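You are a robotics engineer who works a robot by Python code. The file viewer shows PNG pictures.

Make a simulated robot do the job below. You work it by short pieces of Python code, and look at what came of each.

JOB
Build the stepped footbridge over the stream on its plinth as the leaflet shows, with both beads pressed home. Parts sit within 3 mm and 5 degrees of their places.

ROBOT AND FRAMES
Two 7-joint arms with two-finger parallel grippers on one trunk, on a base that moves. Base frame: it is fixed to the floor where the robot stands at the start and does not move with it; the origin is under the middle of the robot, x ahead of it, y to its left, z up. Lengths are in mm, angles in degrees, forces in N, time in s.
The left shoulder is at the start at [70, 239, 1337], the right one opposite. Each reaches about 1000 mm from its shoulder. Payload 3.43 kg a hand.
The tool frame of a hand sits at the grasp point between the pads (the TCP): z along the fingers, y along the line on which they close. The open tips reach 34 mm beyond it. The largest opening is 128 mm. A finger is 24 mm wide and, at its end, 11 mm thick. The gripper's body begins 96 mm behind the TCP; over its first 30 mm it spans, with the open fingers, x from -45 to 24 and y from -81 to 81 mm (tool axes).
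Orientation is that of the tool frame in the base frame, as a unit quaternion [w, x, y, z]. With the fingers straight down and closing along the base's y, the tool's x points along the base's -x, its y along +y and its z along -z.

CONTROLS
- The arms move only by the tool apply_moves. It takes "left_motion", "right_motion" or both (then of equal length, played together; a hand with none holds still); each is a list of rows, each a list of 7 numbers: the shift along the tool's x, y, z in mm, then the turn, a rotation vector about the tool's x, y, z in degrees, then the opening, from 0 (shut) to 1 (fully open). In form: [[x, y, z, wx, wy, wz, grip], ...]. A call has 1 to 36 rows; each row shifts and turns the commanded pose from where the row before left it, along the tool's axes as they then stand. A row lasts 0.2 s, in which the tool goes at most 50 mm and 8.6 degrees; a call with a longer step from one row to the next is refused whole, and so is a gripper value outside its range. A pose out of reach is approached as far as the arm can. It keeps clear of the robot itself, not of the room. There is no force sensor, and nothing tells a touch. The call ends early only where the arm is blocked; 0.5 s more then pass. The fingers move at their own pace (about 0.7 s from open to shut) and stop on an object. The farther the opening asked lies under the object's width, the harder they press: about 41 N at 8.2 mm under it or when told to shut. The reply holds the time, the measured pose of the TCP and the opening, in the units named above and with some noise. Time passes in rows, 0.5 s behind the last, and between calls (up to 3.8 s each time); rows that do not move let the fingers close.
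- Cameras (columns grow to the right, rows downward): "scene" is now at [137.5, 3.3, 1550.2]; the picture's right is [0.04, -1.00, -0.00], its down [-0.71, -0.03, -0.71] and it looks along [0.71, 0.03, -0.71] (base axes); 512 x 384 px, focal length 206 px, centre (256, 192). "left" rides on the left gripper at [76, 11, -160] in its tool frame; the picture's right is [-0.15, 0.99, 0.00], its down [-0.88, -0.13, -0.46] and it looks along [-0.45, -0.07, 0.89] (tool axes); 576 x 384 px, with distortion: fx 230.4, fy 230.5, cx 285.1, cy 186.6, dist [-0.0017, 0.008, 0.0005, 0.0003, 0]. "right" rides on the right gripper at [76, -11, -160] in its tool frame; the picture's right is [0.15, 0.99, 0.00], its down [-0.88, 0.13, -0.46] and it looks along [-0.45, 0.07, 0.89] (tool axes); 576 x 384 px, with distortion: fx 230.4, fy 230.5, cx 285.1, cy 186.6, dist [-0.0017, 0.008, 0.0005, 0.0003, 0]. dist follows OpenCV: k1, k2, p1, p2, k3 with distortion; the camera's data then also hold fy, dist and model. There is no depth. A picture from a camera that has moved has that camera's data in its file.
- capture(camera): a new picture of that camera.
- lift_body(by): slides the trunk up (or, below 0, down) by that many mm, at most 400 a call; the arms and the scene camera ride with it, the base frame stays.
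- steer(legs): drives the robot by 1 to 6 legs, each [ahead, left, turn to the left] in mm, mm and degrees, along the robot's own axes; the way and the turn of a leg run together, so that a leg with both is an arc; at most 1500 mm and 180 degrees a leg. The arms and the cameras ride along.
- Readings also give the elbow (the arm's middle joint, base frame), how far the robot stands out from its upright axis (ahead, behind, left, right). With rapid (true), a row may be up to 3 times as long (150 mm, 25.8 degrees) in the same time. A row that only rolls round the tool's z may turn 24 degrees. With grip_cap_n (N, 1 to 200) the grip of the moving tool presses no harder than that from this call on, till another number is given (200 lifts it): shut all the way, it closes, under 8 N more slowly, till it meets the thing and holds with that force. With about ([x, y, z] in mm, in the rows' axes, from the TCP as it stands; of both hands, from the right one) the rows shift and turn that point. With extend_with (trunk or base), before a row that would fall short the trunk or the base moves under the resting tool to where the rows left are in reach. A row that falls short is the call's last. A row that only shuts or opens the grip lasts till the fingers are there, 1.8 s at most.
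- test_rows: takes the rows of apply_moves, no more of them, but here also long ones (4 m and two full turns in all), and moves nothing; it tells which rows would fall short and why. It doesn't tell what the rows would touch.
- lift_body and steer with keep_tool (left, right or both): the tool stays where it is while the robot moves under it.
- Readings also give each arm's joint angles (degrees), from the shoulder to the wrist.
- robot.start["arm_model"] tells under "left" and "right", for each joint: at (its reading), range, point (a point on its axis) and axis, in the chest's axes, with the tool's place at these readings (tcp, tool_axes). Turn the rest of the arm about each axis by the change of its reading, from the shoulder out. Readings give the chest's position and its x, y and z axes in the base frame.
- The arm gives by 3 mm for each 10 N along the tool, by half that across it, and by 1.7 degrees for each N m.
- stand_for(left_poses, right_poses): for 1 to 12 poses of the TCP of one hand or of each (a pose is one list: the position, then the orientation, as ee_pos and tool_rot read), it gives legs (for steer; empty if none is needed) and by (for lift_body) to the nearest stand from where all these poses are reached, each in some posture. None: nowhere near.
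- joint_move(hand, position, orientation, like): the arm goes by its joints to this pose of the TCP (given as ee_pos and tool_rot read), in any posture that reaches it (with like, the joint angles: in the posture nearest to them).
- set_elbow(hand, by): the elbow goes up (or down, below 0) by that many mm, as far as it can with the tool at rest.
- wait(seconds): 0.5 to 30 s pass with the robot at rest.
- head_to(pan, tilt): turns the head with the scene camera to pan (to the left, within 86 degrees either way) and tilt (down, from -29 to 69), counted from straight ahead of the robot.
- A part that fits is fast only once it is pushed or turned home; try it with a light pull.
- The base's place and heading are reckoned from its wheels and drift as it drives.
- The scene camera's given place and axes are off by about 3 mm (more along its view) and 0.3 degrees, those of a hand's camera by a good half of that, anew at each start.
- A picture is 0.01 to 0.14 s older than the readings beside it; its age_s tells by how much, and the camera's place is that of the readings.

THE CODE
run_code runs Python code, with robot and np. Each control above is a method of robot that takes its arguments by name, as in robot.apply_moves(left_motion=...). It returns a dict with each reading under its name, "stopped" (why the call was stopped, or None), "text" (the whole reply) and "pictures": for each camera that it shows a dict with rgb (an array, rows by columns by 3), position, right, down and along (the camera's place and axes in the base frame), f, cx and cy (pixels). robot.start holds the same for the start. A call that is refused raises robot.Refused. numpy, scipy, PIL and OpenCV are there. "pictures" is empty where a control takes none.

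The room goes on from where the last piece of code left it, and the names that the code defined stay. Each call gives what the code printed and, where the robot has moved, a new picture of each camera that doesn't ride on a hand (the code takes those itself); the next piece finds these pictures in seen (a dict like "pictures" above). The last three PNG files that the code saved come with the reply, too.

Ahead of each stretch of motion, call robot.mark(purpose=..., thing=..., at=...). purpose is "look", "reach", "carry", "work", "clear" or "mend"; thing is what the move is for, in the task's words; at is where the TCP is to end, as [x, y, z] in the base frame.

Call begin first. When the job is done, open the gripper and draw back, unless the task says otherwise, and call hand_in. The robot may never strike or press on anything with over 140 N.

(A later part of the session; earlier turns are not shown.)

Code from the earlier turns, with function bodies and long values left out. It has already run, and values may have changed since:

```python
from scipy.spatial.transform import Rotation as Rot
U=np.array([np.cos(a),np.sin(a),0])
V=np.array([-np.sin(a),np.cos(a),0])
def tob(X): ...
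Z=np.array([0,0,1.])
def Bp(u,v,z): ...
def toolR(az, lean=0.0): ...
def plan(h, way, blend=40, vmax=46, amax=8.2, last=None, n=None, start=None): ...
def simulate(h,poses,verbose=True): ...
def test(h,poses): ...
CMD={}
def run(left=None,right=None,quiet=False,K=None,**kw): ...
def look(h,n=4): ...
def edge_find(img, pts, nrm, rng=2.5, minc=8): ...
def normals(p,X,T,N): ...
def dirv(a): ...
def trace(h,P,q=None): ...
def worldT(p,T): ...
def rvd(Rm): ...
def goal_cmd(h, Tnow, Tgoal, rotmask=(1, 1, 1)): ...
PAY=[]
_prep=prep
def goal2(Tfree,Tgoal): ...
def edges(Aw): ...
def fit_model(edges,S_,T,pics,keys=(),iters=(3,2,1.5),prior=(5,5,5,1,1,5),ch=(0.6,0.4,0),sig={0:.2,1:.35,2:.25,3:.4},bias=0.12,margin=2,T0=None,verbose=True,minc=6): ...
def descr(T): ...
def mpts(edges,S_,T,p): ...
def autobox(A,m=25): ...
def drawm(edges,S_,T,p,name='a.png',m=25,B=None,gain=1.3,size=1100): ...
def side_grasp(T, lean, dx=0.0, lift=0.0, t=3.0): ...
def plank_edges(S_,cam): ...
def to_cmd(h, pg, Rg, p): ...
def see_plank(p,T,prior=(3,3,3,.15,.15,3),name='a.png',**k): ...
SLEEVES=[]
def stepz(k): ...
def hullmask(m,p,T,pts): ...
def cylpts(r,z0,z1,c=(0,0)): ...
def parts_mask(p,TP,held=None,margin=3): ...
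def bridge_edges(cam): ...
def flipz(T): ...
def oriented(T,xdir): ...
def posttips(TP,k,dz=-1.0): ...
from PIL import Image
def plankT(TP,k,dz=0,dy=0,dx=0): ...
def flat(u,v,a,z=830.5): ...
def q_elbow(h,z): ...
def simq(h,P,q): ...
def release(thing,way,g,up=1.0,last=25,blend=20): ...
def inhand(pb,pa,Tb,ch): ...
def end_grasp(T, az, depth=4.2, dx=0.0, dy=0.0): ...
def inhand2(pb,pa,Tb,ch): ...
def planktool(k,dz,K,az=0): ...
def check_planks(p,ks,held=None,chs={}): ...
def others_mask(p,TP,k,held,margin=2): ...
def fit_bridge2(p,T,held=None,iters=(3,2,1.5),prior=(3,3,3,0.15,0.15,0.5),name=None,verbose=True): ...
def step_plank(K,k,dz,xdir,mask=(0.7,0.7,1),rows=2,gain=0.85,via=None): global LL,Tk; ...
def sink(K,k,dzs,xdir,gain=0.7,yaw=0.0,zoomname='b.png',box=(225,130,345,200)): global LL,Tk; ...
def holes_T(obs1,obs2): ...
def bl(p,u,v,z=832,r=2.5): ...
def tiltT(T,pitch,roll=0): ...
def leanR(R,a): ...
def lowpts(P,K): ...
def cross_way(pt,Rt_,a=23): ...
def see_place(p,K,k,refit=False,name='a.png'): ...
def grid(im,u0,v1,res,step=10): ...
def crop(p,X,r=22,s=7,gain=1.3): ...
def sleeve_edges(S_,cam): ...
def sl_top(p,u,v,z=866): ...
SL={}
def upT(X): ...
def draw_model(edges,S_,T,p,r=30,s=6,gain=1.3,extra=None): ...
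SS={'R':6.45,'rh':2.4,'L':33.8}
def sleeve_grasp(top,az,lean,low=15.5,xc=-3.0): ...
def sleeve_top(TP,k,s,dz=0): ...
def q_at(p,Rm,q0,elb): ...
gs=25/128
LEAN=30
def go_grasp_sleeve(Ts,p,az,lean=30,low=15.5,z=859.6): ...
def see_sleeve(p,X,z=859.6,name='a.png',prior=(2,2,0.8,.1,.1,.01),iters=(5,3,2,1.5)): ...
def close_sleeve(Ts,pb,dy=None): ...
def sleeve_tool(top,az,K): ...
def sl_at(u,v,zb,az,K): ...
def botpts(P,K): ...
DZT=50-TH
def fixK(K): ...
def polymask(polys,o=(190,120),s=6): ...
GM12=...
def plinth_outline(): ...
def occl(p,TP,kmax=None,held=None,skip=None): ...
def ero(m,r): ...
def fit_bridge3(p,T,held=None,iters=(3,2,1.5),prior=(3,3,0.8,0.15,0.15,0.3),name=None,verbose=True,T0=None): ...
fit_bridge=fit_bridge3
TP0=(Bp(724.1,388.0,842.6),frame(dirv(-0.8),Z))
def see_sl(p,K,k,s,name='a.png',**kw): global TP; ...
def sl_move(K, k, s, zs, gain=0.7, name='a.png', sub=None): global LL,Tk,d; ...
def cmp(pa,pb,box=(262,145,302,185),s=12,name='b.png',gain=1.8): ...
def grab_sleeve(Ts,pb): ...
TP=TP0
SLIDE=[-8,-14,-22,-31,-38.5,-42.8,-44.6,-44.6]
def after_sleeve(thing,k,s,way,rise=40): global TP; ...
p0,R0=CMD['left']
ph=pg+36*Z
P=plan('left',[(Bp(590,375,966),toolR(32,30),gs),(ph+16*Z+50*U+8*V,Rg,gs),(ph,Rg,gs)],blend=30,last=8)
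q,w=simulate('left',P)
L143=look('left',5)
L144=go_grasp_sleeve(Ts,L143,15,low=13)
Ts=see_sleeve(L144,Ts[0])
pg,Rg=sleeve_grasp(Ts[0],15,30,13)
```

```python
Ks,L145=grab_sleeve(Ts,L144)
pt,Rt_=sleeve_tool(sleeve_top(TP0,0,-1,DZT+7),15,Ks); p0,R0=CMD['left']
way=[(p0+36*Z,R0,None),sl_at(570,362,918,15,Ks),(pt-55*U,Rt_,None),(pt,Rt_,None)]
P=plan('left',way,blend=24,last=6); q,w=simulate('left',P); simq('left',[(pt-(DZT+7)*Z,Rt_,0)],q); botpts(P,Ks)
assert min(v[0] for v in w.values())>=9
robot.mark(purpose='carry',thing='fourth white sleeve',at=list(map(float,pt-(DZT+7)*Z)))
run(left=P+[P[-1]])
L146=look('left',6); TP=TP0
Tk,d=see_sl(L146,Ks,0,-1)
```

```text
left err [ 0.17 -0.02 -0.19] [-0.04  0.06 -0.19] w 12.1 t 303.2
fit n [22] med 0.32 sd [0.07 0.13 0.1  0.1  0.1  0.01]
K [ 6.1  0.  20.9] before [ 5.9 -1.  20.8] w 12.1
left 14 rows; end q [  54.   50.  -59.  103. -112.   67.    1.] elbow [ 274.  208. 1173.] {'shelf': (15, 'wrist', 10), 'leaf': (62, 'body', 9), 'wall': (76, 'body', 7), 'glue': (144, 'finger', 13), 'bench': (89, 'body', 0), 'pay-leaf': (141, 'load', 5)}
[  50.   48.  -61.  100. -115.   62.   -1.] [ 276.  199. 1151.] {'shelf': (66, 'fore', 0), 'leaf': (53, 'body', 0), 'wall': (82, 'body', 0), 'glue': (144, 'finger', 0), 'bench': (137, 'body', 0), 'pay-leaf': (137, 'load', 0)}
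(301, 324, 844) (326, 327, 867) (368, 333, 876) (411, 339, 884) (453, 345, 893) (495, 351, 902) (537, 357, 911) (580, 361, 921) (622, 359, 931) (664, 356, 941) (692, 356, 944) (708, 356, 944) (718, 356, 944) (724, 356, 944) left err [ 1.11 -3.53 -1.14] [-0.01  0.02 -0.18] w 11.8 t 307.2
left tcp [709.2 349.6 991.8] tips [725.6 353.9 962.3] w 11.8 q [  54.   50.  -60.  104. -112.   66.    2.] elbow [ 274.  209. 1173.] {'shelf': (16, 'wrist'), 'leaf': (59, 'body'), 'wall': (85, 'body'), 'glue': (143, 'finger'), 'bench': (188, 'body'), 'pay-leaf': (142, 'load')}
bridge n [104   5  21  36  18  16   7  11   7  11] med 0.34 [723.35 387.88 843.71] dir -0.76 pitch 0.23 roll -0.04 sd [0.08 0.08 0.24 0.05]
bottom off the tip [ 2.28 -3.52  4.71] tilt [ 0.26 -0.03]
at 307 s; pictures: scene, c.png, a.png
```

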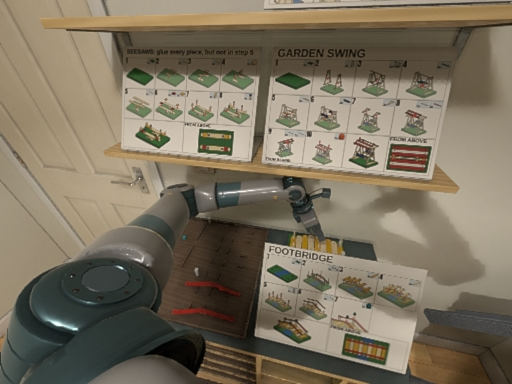

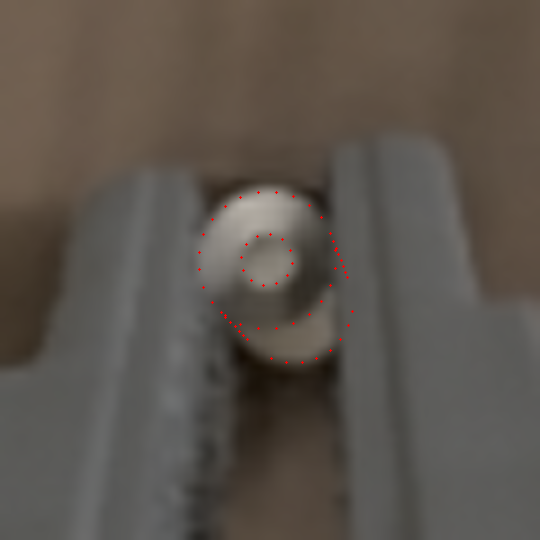

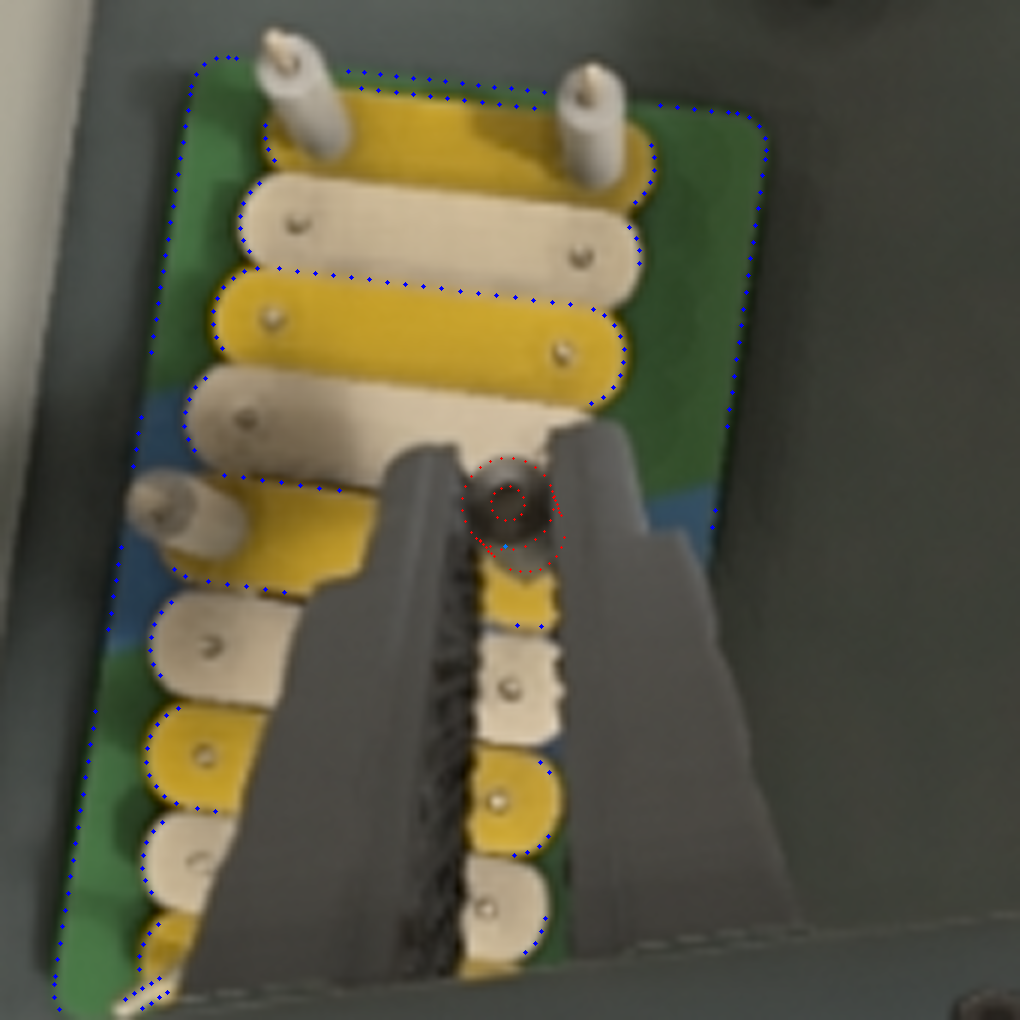

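```python
L147=sl_move(Ks,0,-1,[3,1.6,1.6],gain=0.9)
```

```text
left err [ 0.06 -0.35 -0.8 ] [-0.02  0.06  0.01] w 11.8 t 307.8
bridge n [105   5  21  37  14  17   7  11   7  10] med 0.39 [723.97 388.62 842.12] dir -0.76 pitch 0.22 roll -0.03 sd [0.08 0.07 0.22 0.04]
bottom off the tip [-0.87 -0.01  2.85] tilt [0.29 0.01]
at 308 s; pictures: scene, a.png
```

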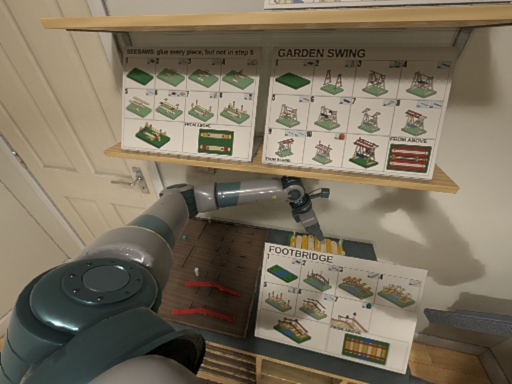

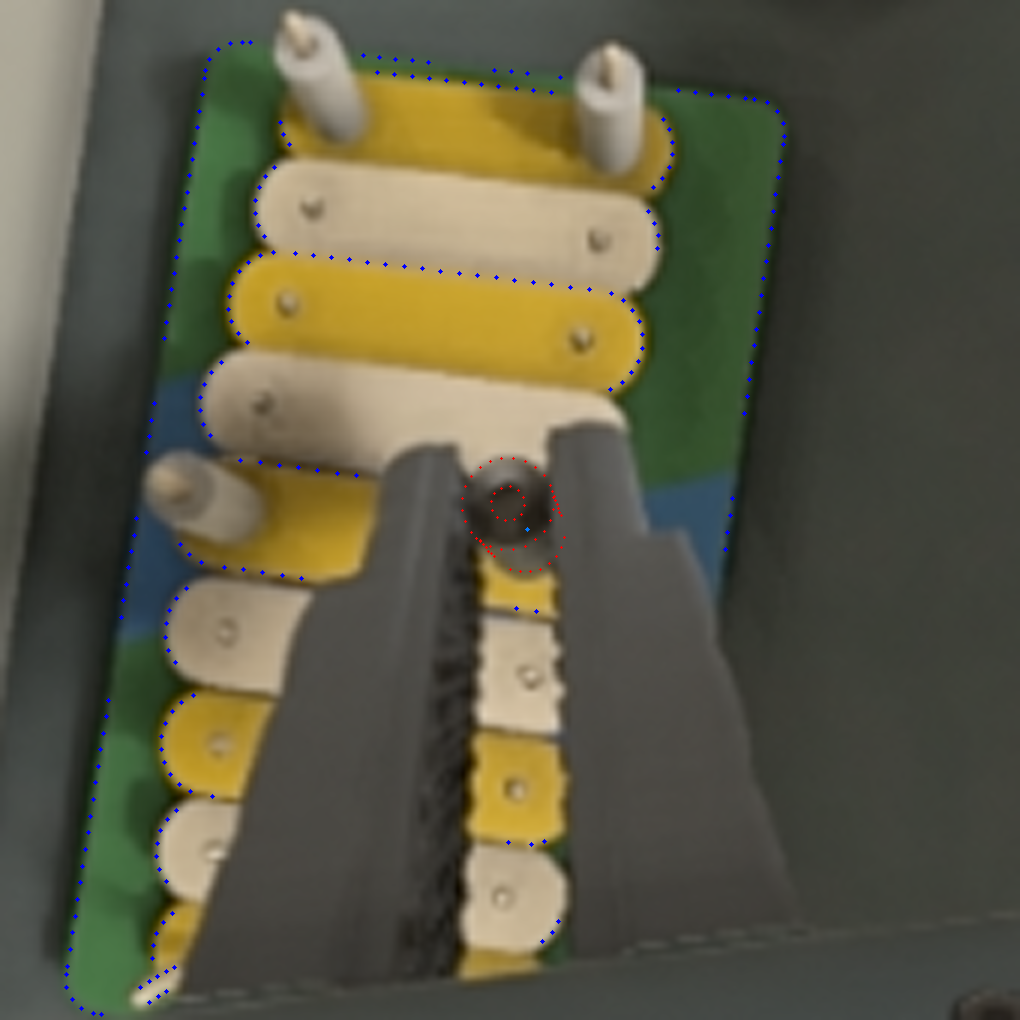

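```python
def foot_check(p,K,ch=(-0.5,-0.5,0.9)):
    T=worldT(p,K); X,Tg,N,kd=sleeve_edges(SS,T[1].T@(p['position']-T[0])); a,n=normals(p,X@T[1].T+T[0],Tg@T[1].T,N@T[1].T)
    off,b,ok=edge_find(_prep(p,ch),a,n,2.5,minc=4); ok&=(kd==3)&(ero(GM12,2)[a[:,1].astype(int),a[:,0].astype(int)]>0)
    print('foot offsets px',off[ok].round(2),'normals',n[ok].round(1).tolist())
for p,K in((L147,Ks),(L146,Ks)): foot_check(p,K)
Image.fromarray(np.hstack([draw_model(sleeve_edges,SS,worldT(L147,Ks),L147,r=16,s=16,gain=1.8),draw_model(sleeve_edges,SS,worldT(L145,Ks),L145,r=16,s=16,gain=1.8)])).save('b.png')
```

```text
foot offsets px [1.1 1.3 1.4 1.1] normals [[-0.4, 0.9], [-0.1, 1.0], [0.1, 1.0], [0.4, 0.9]]
foot offsets px [1.1 1.5 1.6 1.2] normals [[-0.4, 0.9], [-0.1, 1.0], [0.1, 1.0], [0.4, 0.9]]
at 308 s; pictures: b.png
```

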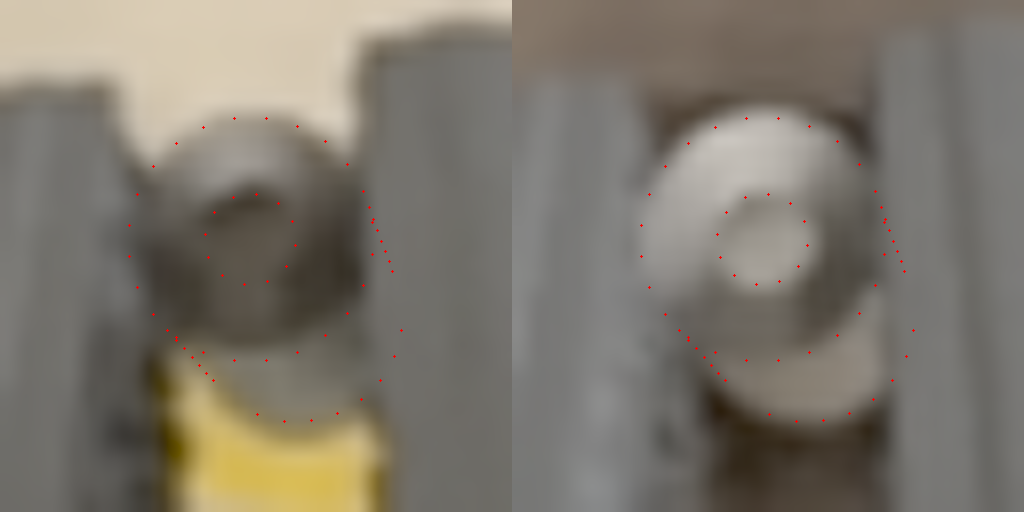

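```python
def tiltK(K,deg,piv=7):
    c=K[0]-piv*K[1][:,2]; dR=Rot.from_rotvec([0,np.radians(deg),0]).as_matrix(); return c+dR@(K[0]-c),dR@K[1]
Kt=tiltK(Ks,-2.4); foot_check(L147,Kt); Ks=Kt
Tk,d=see_sl(L147,Ks,0,-1)
Tg=(sleeve_top(TP,0,-1,DZT+1.3),Rot.align_vectors([TP[1][:,2]],[Tk[1][:,2]])[0].as_matrix()@Tk[1])
pg,Rg=goal_cmd('left',Tk,Tg); print(tob(pg)-tob(CMD['left'][0]),rvd(Rg@CMD['left'][1].T))
run(left=[(pg,Rg,0.0)]*2,quiet=True,K=0)
L148=look('left',6); Tk,d=see_sl(L148,Ks,0,-1); foot_check(L148,Ks)
```

```text
foot offsets px [-0.   0.1  0.3  0.3  0.1] normals [[-0.6, 0.8], [-0.4, 0.9], [-0.1, 1.0], [0.1, 1.0], [0.4, 0.9]]
bridge n [105   5  21  37  14  17   7  11   7  10] med 0.39 [723.97 388.62 842.12] dir -0.76 pitch 0.22 roll -0.03 sd [0.08 0.07 0.22 0.04]
bottom off the tip [-1.95 -0.31  2.88] tilt [2.6  0.65]
[-0.2 -0.2 -2.3] [-0.8 -2.6  0. ]
left err [ 0.65 -1.07 -0.33] [-0.22  0.32 -0.12] w 11.8 t 308.5
bridge n [92  6 21 37 14 14  7 11  7  7] med 0.34 [724.75 387.1  842.72] dir -0.88 pitch 0.27 roll -0.07 sd [0.09 0.08 0.25 0.05]
bottom off the tip [-0.25  0.53  1.07] tilt [0.32 0.16]
foot offsets px [-0.   0.1  0.3  0.5  0.6] normals [[-0.6, 0.8], [-0.4, 0.9], [-0.1, 1.0], [0.1, 1.0], [0.4, 0.9]]
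at 308 s; pictures: scene, a.png
```

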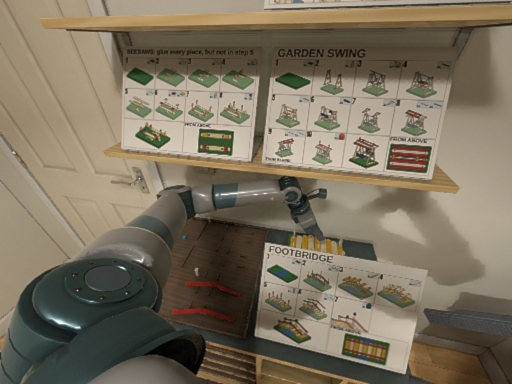

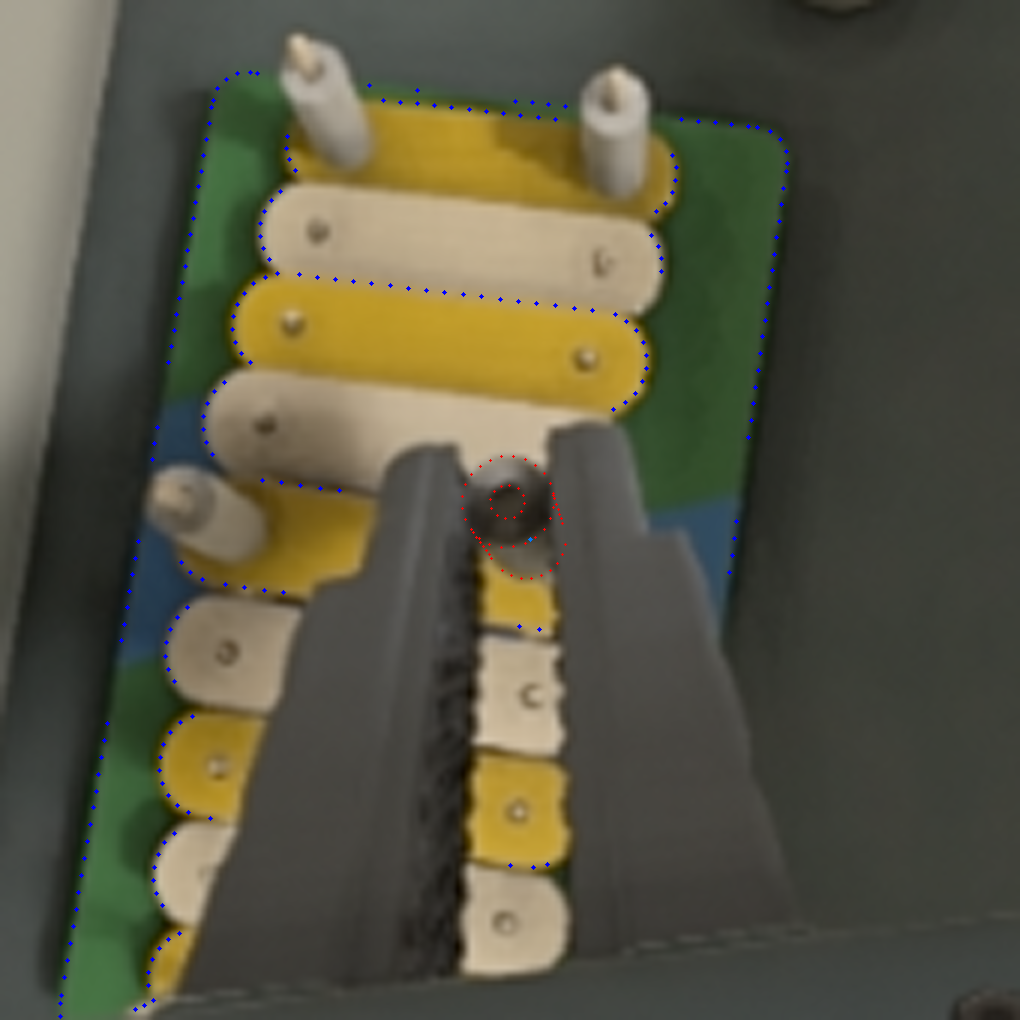

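```python
L149=sl_move(Ks,0,-1,[0.5,-1,-3,-5],gain=0.7)
cmp(L148,L149); foot_check(L149,Ks)
```

```text
left err [ 0.72  0.72 -1.38] [-0.21  0.21 -0.15] w 11.8 t 309.7
bridge n [85  5 21 36 14 15  7 11  7  7] med 0.31 [724.07 388.15 842.3 ] dir -0.90 pitch 0.20 roll -0.06 sd [0.1  0.08 0.25 0.05]
bottom off the tip [ 0.63  0.92 -5.61] tilt [0.13 0.15]
foot offsets px [-0.1  0.1  0.3  0.5  0.7] normals [[-0.6, 0.8], [-0.4, 0.9], [-0.1, 1.0], [0.1, 1.0], [0.4, 0.9]]
at 310 s; pictures: scene, a.png, b.png
```

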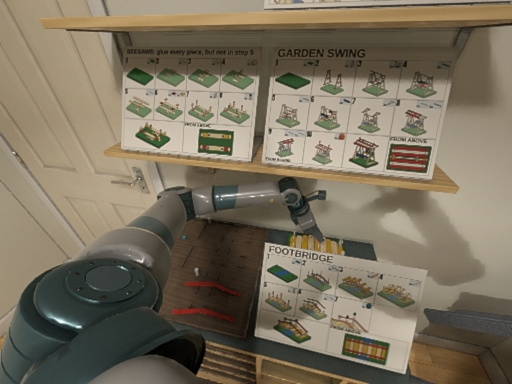

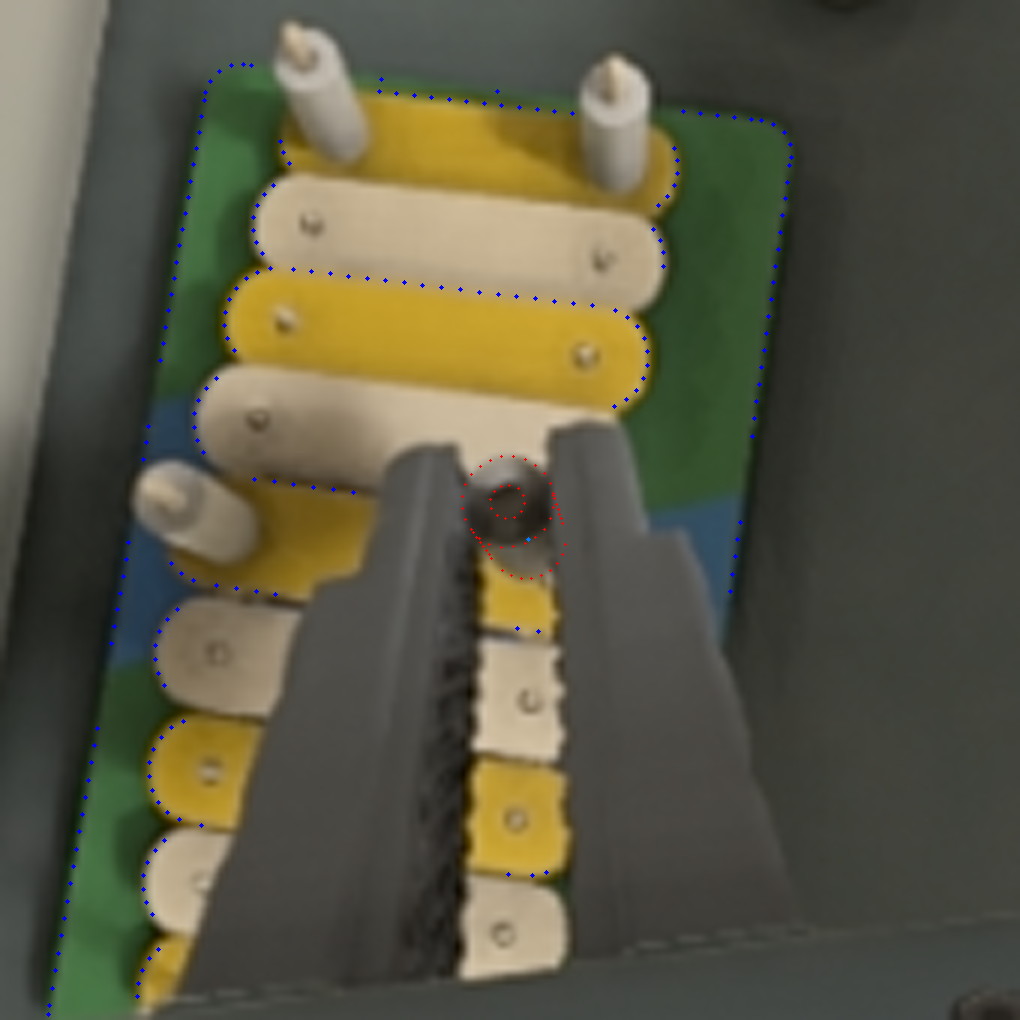

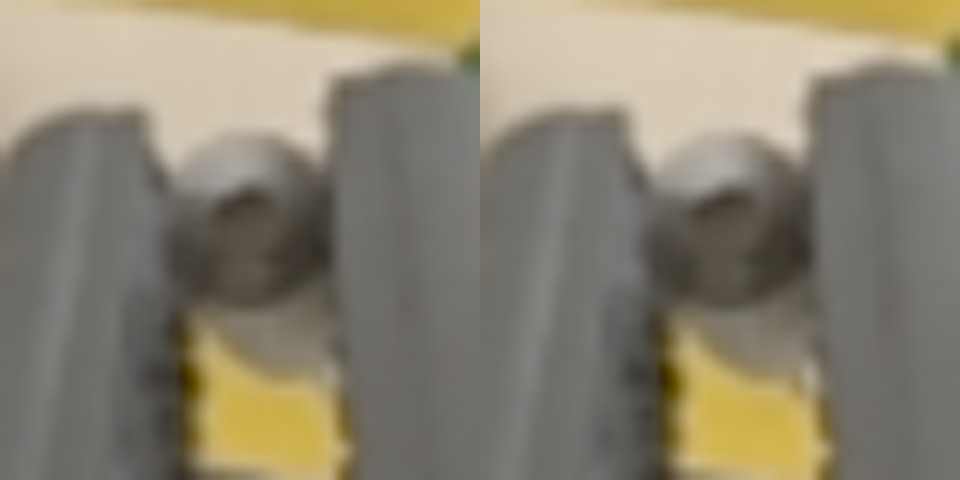

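```python
L150=sl_move(Ks,0,-1,SLIDE,gain=0.5)
cmp(L149,L150)
```

```text
left err [ 1.3  -1.1  -0.66] [-0.2   0.24 -0.17] w 11.8 t 311.5
bridge n [85  4 23 37 18 21  7 11 10  7] med 0.38 [724.6  386.67 842.89] dir -0.92 pitch 0.17 roll -0.02 sd [0.09 0.07 0.21 0.05]
bottom off the tip [  0.2    0.2  -44.45] tilt [0.14 0.18]
at 311 s; pictures: scene, a.png, b.png
```

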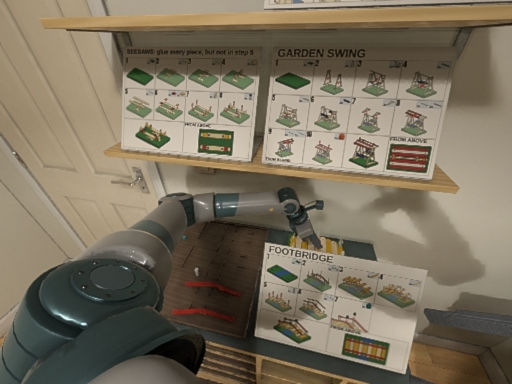

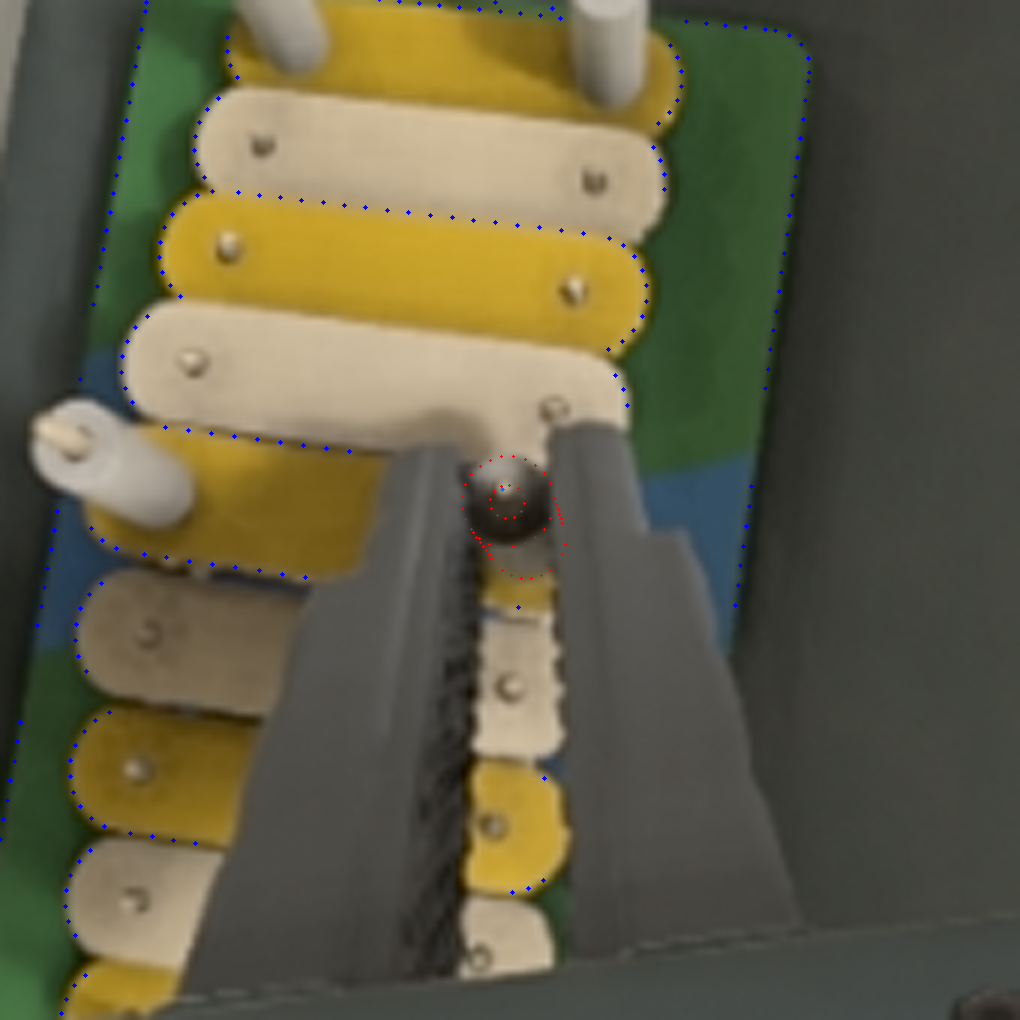

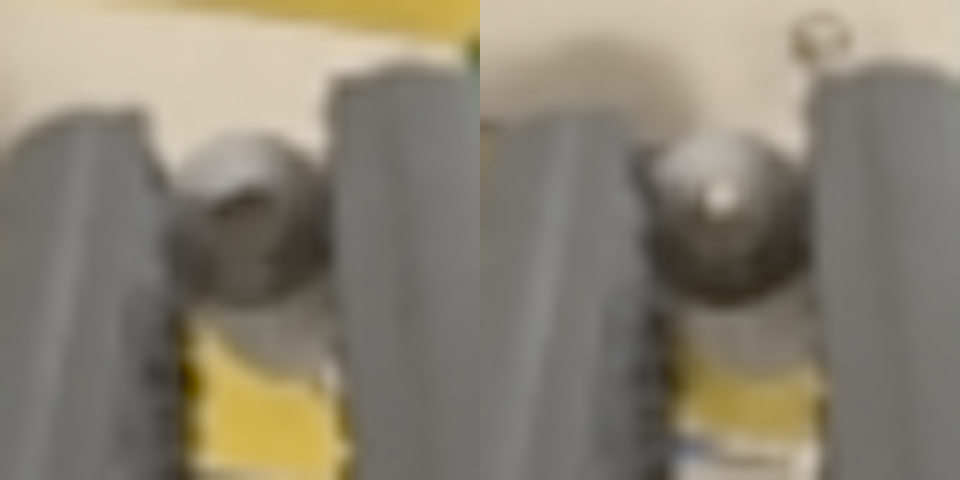

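```python
p0,R0=CMD['left']
L151=after_sleeve('fourth white sleeve',0,-1,[(p0+41*Z-32*dirv(5),R0,gs)])
for az,ln in((70,30),(70,24)):
    pg,Rg=sleeve_grasp(SL['S1'],az,ln); ph=pg+32*Z
    P=plan('left',[(Bp(590,362,964),toolR(20,30),gs),(Bp(400,385,930),toolR(48,ln),gs),(ph+8*Z+40*U-22*V,Rg,gs),(ph,Rg,gs)],blend=30,last=8)
    q=trace('left',P); q=simq('left',[(pg,Rg,gs)],q)
```

```text
left 4 rows; end q [  50.   55.  -58.  106. -111.   61.   -1.] elbow [ 235.  192. 1175.] {'shelf': (32, 'wrist', 2), 'leaf': (52, 'body', 0), 'wall': (83, 'body', 0), 'glue': (144, 'finger', 0), 'bench': (132, 'body', 0), 'pay-leaf': (137, 'load', 0)}
left err [ 1.69  0.88 -0.19] [ 0.23  0.37 -0.16] w 25.0 t 313.3
bridge n [85  3 22 35 23 30  7 11  9 10] med 0.35 [723.79 387.49 842.74] dir -0.95 pitch 0.19 roll 0.04 sd [0.11 0.07 0.24 0.05]
0 [657. 352. 978.] [  49.   57.  -57.  106. -110.   61.   -1.]  [ 221.  186. 1179.] {'shelf': (32, 'wrist'), 'leaf': (58, 'body')}
1 [622. 357. 971.] [  47.   61.  -57.  107. -110.   59.   -2.]  [ 196.  176. 1188.] {'shelf': (33, 'fore')}
2 [579. 363. 962.] [  44.   65.  -57.  107. -109.   56.   -0.]  [ 168.  161. 1200.] {'shelf': (33, 'fore')}
3 [537. 368. 954.] [  41.   70.  -56.  108. -111.   53.    4.]  [ 140.  145. 1216.] {'shelf': (34, 'fore')}
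4 [494. 374. 947.] [  38.   74.  -56.  109. -113.   48.    9.]  [ 116.  128. 1233.] {'shelf': (36, 'fore')}
5 [451. 379. 939.] [  35.   78.  -57.  109. -114.   44.   15.]  [  97.  113. 1252.] {'shelf': (38, 'fore')}
6 [409. 385. 932.] [  32.   82.  -57.  108. -116.   40.   20.]  [  82.  101. 1270.] {'shelf': (40, 'fore')}
7 [367. 395. 927.] [  30.   85.  -58.  106. -116.   36.   25.]  [  72.   92. 1286.] {'shelf': (38, 'fore')}
8 [325. 408. 923.] [  29.   87.  -59.  103. -116.   33.   28.]  [  66.   85. 1298.] {'shelf': (36, 'fore'), 'wall': (59, 'finger')}
9 [283. 421. 920.] [  28.   88.  -60.   99. -115.   31.   31.]  [  62.   80. 1307.] {'shelf': (34, 'fore'), 'wall': (47, 'finger')}
10 [249. 433. 916.] [  27.   89.  -61.   95. -112.   29.   30.]  [  60.   78. 1310.] {'shelf': (31, 'fore'), 'wall': (36, 'finger')}
11 [229. 443. 912.] [  27.   89.  -61.   91. -107.   27.   24.]  [  60.   79. 1309.] {'shelf': (30, 'fore'), 'wall': (27, 'finger')}
12 [218. 449. 910.] [  27.   89.  -61.   89. -103.   27.   20.]  [  61.   79. 1307.] {'shelf': (29, 'fore'), 'wall': (20, 'finger')}
13 [211. 453. 909.] [  27.   88.  -61.   87. -100.   26.   17.]  [  61.   80. 1305.] {'shelf': (29, 'fore'), 'wall': (17, 'finger')}
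[  25.   85.  -62.   84. -101.   24.   17.] [  68.   86. 1284.] {'shelf': (47, 'fore', 0), 'leaf': (313, 'body', 0), 'wall': (17, 'finger', 0), 'glue': (609, 'body', 0), 'bench': (74, 'body', 0)}
0 [657. 352. 978.] [  49.   57.  -57.  106. -110.   61.   -1.]  [ 221.  186. 1179.] {'shelf': (32, 'wrist'), 'leaf': (58, 'body')}
1 [622. 357. 971.] [  47.   61.  -57.  107. -110.   59.   -2.]  [ 196.  176. 1188.] {'shelf': (33, 'fore')}
2 [579. 363. 962.] [  45.   65.  -57.  107. -109.   57.   -0.]  [ 169.  162. 1200.] {'shelf': (33, 'fore')}
3 [537. 368. 954.] [  42.   69.  -57.  108. -110.   55.    4.]  [ 144.  148. 1214.] {'shelf': (32, 'fore')}
4 [494. 374. 947.] [  40.   73.  -57.  108. -111.   53.    9.]  [ 123.  134. 1230.] {'shelf': (31, 'fore')}
5 [451. 379. 939.] [  37.   77.  -57.  108. -112.   51.   13.]  [ 105.  121. 1246.] {'shelf': (30, 'fore')}
6 [409. 385. 932.] [  35.   80.  -57.  106. -112.   48.   17.]  [  91.  110. 1261.] {'shelf': (30, 'fore')}
7 [367. 396. 927.] [  34.   83.  -58.  104. -111.   46.   20.]  [  81.  101. 1276.] {'shelf': (27, 'fore')}
8 [326. 410. 924.] [  32.   85.  -59.  101. -109.   43.   22.]  [  73.   94. 1287.] {'shelf': (24, 'fore'), 'wall': (59, 'finger')}
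9 [284. 423. 920.] [  31.   86.  -59.   97. -107.   40.   23.]  [  69.   88. 1295.] {'shelf': (21, 'fore'), 'wall': (46, 'cam')}
10 [250. 436. 916.] [  31.   87.  -60.   92. -104.   38.   21.]  [  67.   86. 1298.] {'shelf': (19, 'fore'), 'wall': (32, 'cam')}
11 [230. 446. 913.] [  30.   87.  -60.   88. -100.   38.   17.]  [  67.   87. 1296.] {'shelf': (19, 'fore'), 'wall': (22, 'cam')}
12 [219. 452. 911.] [ 30.  86. -60.  86. -98.  37.  14.]  [  68.   88. 1294.] {'shelf': (19, 'fore'), 'wall': (16, 'cam')}
13 [213. 456. 909.] [ 30.  86. -60.  84. -96.  37.  11.]  [  69.   88. 1293.] {'shelf': (19, 'fore'), 'wall': (12, 'cam')}
[ 29.  83. -61.  81. -97.  34.  11.] [  76.   94. 1274.] {'shelf': (37, 'fore', 0), 'leaf': (315, 'body', 0), 'wall': (12, 'cam', 0), 'glue': (606, 'body', 0), 'bench': (83, 'body', 0)}
at 313 s; pictures: scene, c.png
```

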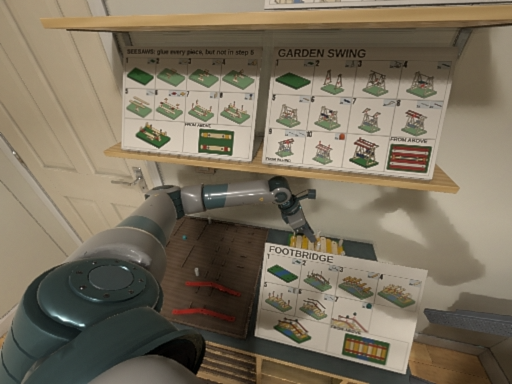

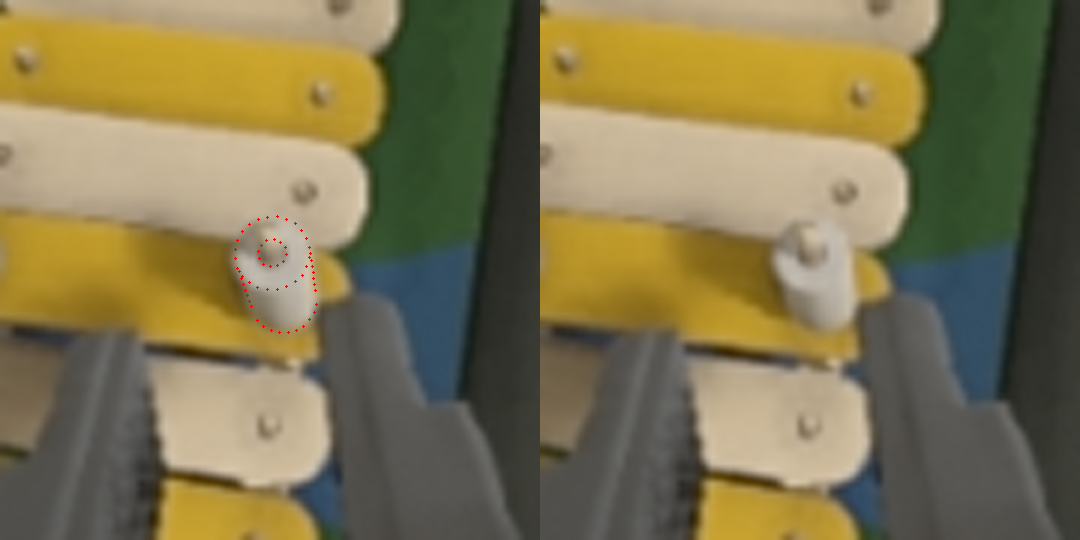

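```python
pg,Rg=sleeve_grasp(SL['S1'],76,30); ph=pg+32*Z-2*V
P=plan('left',[(Bp(590,362,964),toolR(20,30),gs),(Bp(400,385,930),toolR(50,30),gs),(ph+8*Z+40*U-22*V,Rg,gs),(ph,Rg,gs)],blend=30,last=8)
q,w=simulate('left',P)
assert min(v[0] for v in w.values())>=9
robot.mark(purpose='reach',thing='fifth white sleeve',at=list(map(float,pg)))
run(left=P+[P[-1]])
L152=look('left',5)
Ts=see_sleeve(L152,SL['S1'])
```

```text
left 14 rows; end q [  26.   88.  -60.   90. -111.   29.   33.] elbow [  62.   80. 1304.] {'shelf': (31, 'fore', 12), 'leaf': (59, 'body', 0), 'wall': (20, 'finger', 13), 'glue': (192, 'finger', 0), 'bench': (106, 'body', 13)}
left err [-1.13  0.76  0.74] [-0.13 -0.01 -0.11] w 25.0 t 316.7
left tcp [212.2 450.5 909.2] tips [216.3 467.  879.7] w 25.0 q [  22.   88.  -56.   90. -111.   28.   32.] elbow [  64.   80. 1306.] {'shelf': (32, 'fore'), 'leaf': (305, 'body'), 'wall': (22, 'finger'), 'glue': (604, 'body'), 'bench': (106, 'body')}
fit n [54] med 0.18 sd [0.06 0.14 0.76 0.1  0.1  0.01]
[216.87 466.89 859.34] in tool [-10.41   1.02  51.85]
at 317 s; pictures: scene, a.png
```

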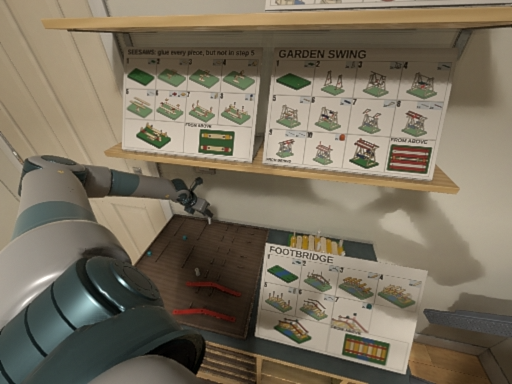

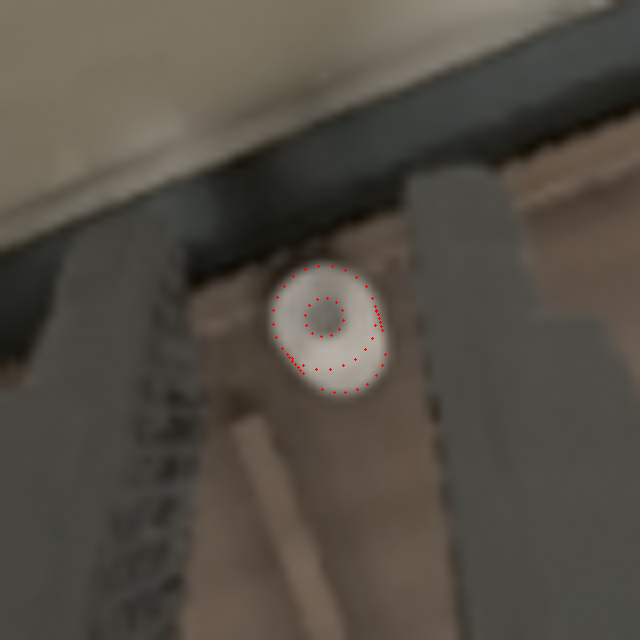

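```python
L153=go_grasp_sleeve(Ts,L152,76)
Ts=see_sleeve(L153,Ts[0])
pg,Rg=sleeve_grasp(Ts[0],76,30); print(tob(pg)-tob(L153['tcp']))
```

```text
left err [ 0.46 -0.78  1.16] [-0.19 -0.   -0.13] w 25.0 t 318.8
fit n [35] med 0.29 sd [0.06 0.16 0.81 0.1  0.09 0.01]
[217.86 465.59 859.12] in tool [ 3.15  0.08 23.13]
[ 0.1 -0.2 -1.3]
at 319 s; pictures: scene, a.png
```

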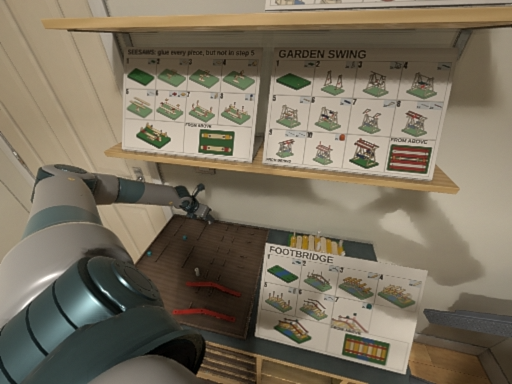

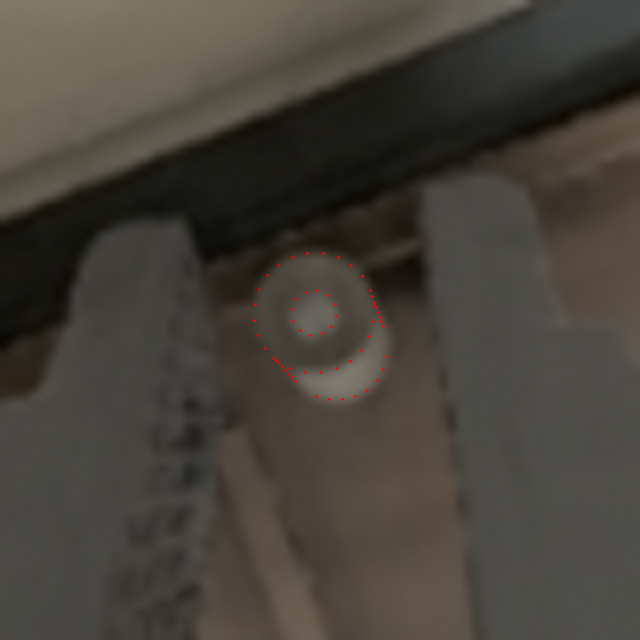

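```python
Ks,L154=grab_sleeve(Ts,L153)
pt,Rt_=sleeve_tool(sleeve_top(TP0,-4,1,DZT+7),45,Ks); p0,R0=CMD['left']
way=[(p0+30*Z-4*V,R0,None),sl_at(330,425,880,66,Ks),(pt-70*U,Rt_,None),(pt,Rt_,None)]
P=plan('left',way,blend=24,last=6); q,w=simulate('left',P); simq('left',[(pt-(DZT+7)*Z,Rt_,0)],q); botpts(P,Ks)
assert min(v[0] for v in w.values())>=9
robot.mark(purpose='carry',thing='fifth white sleeve',at=list(map(float,pt-(DZT+7)*Z)))
run(left=P+[P[-1]])
L155=look('left',6); TP=TP0
Tk,d=see_sl(L155,Ks,-4,1); foot_check(L155,Ks)
```

```text
left err [ 0.19 -1.    1.08] [ 0.02  0.1  -0.1 ] w 12.0 t 320.0
fit n [15] med 0.42 sd [0.16 0.1  0.1  0.1  0.1  0.01]
K [ 3.5  0.1 23.3] before [ 3.1  0.1 23.1] w 12.0
left 13 rows; end q [  46.   55.  -54.  104. -127.   66.   28.] elbow [ 226.  182. 1167.] {'shelf': (33, 'fore', 1), 'leaf': (89, 'body', 8), 'wall': (25, 'finger', 0), 'glue': (240, 'finger', 12), 'bench': (93, 'body', 0), 'pay-leaf': (204, 'load', 8)}
[  43.   53.  -56.   99. -130.   61.   27.] [ 231.  173. 1145.] {'shelf': (85, 'fore', 0), 'leaf': (82, 'body', 0), 'wall': (59, 'finger', 0), 'glue': (233, 'body', 0), 'bench': (108, 'body', 0), 'pay-leaf': (197, 'load', 0)}
(219, 464, 843) (249, 452, 861) (292, 438, 871) (336, 426, 881) (382, 424, 887) (428, 423, 894) (474, 423, 900) (520, 422, 906) (566, 421, 911) (595, 421, 912) (612, 421, 912) (623, 421, 912) (629, 421, 912) left err [ 0.94 -1.68 -0.57] [ 0.19  0.14 -0.12] w 12.0 t 323.0
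left tcp [618.9 409.8 963.6] tips [630.9 421.8 934.1] w 12.0 q [  47.   56.  -56.  104. -127.   65.   29.] elbow [ 225.  183. 1171.] {'shelf': (41, 'wrist'), 'leaf': (88, 'body'), 'wall': (59, 'finger'), 'glue': (241, 'finger'), 'bench': (160, 'body'), 'pay-leaf': (205, 'load')}
bridge n [110  10  21  35  51  45  12  10   1   8] med 0.29 [724.42 387.84 843.74] dir -0.78 pitch 0.15 roll 0.05 sd [0.1  0.04 0.16 0.03]
bottom off the tip [ 0.71 -1.27  5.52] tilt [ 0.29 -0.14]
foot offsets px [-0.2 -0.1  0.   0.1] normals [[-0.4, 0.9], [-0.1, 1.0], [0.1, 1.0], [0.4, 0.9]]
at 323 s; pictures: scene, c.png, a.png
```

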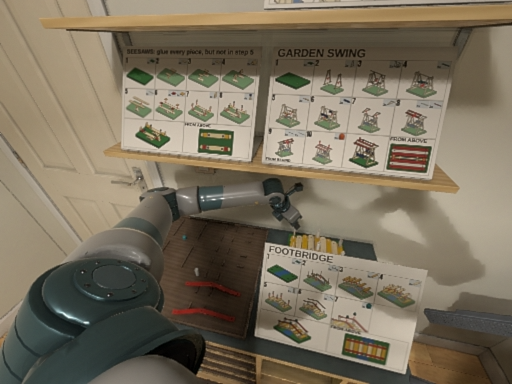

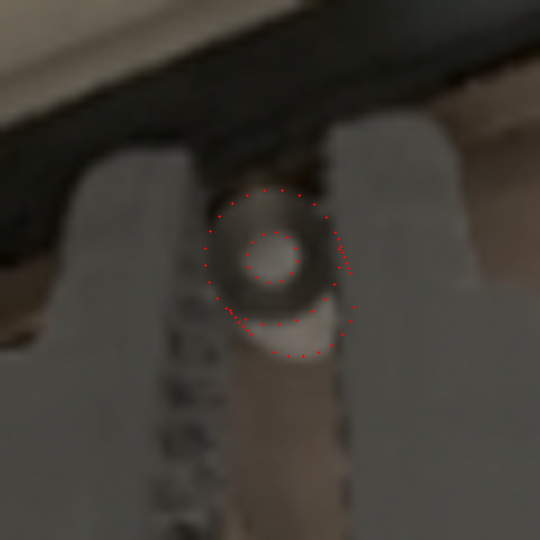

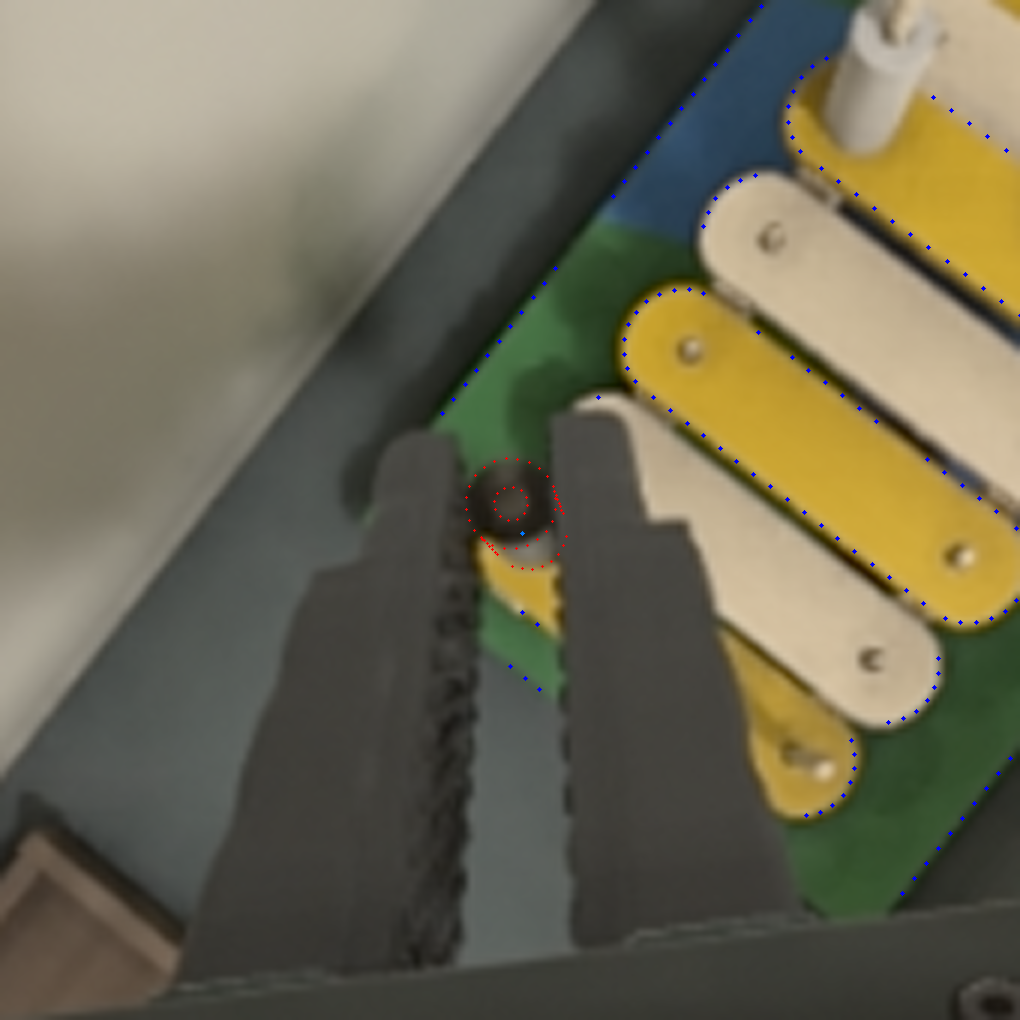

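```python
L156=sl_move(Ks,-4,1,[3,1.4,1.4],gain=0.8)
```

```text
left err [ 0.22 -1.37  0.4 ] [ 0.18  0.   -0.03] w 12.0 t 323.8
bridge n [110  13  22  34  52  44  12  10   0   8] med 0.27 [723.9  387.5  843.48] dir -0.77 pitch 0.14 roll 0.10 sd [0.09 0.04 0.16 0.03]
bottom off the tip [ 0.55 -0.43  2.27] tilt [ 0.23 -0.19]
at 324 s; pictures: scene, a.png
```

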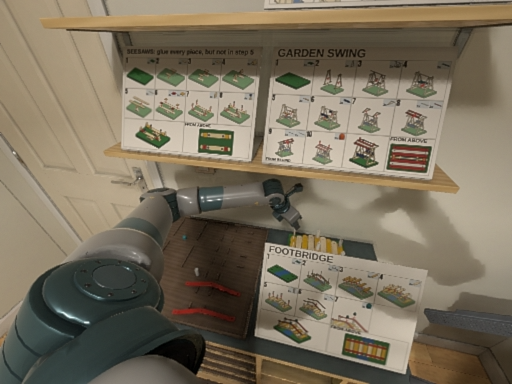

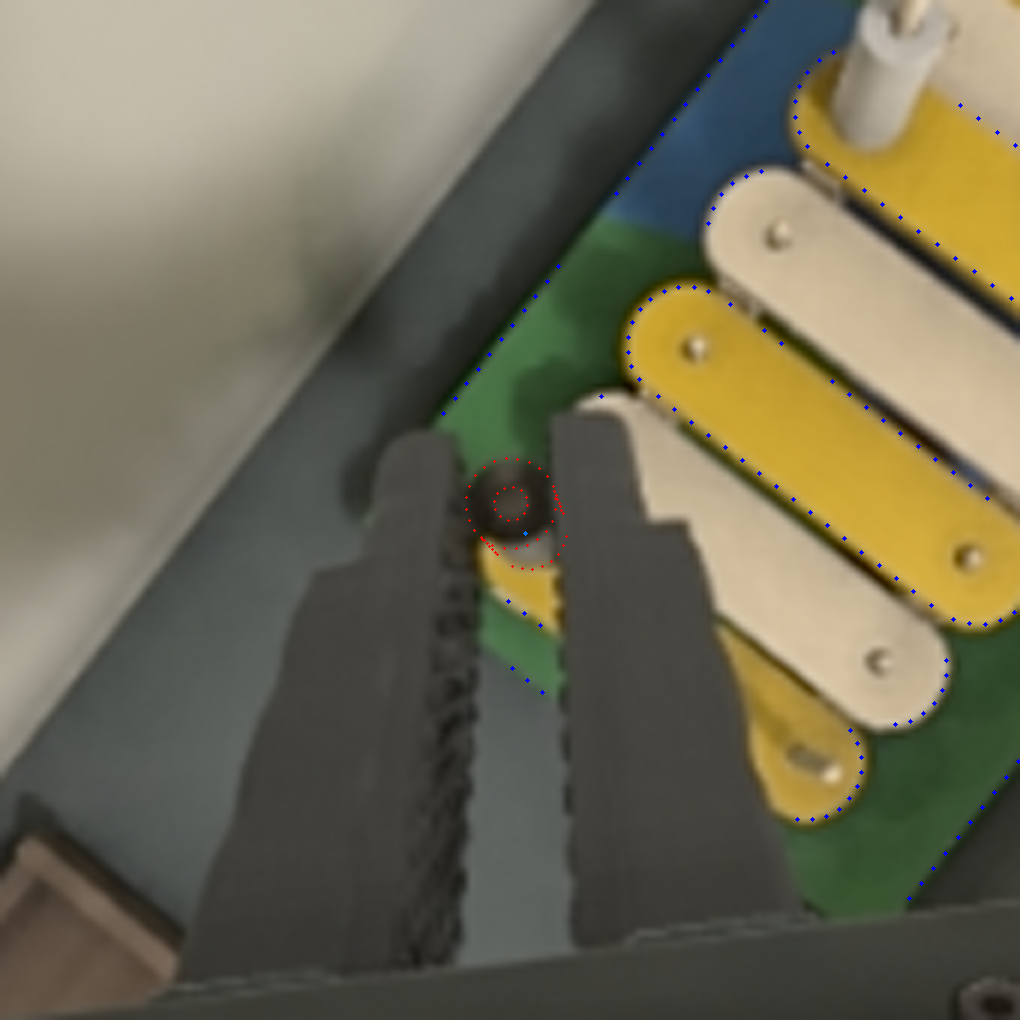

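```python
L157=sl_move(Ks,-4,1,[1,-0.7,-2.8,-5],gain=0.8)
cmp(L156,L157); foot_check(L157,Ks)
```

```text
left err [ 1.43 -0.23  0.42] [ 0.18  0.05 -0.03] w 12.0 t 325.0
bridge n [108  12  21  35  52  44  12  10   0   9] med 0.3 [724.6 387.7 843.1] dir -0.79 pitch 0.12 roll 0.12 sd [0.1  0.04 0.15 0.03]
bottom off the tip [ 0.52  0.82 -4.65] tilt [ 0.26 -0.17]
foot offsets px [-0.3 -0.1  0.   0.1] normals [[-0.4, 0.9], [-0.1, 1.0], [0.1, 1.0], [0.4, 0.9]]
at 325 s; pictures: scene, a.png, b.png
```

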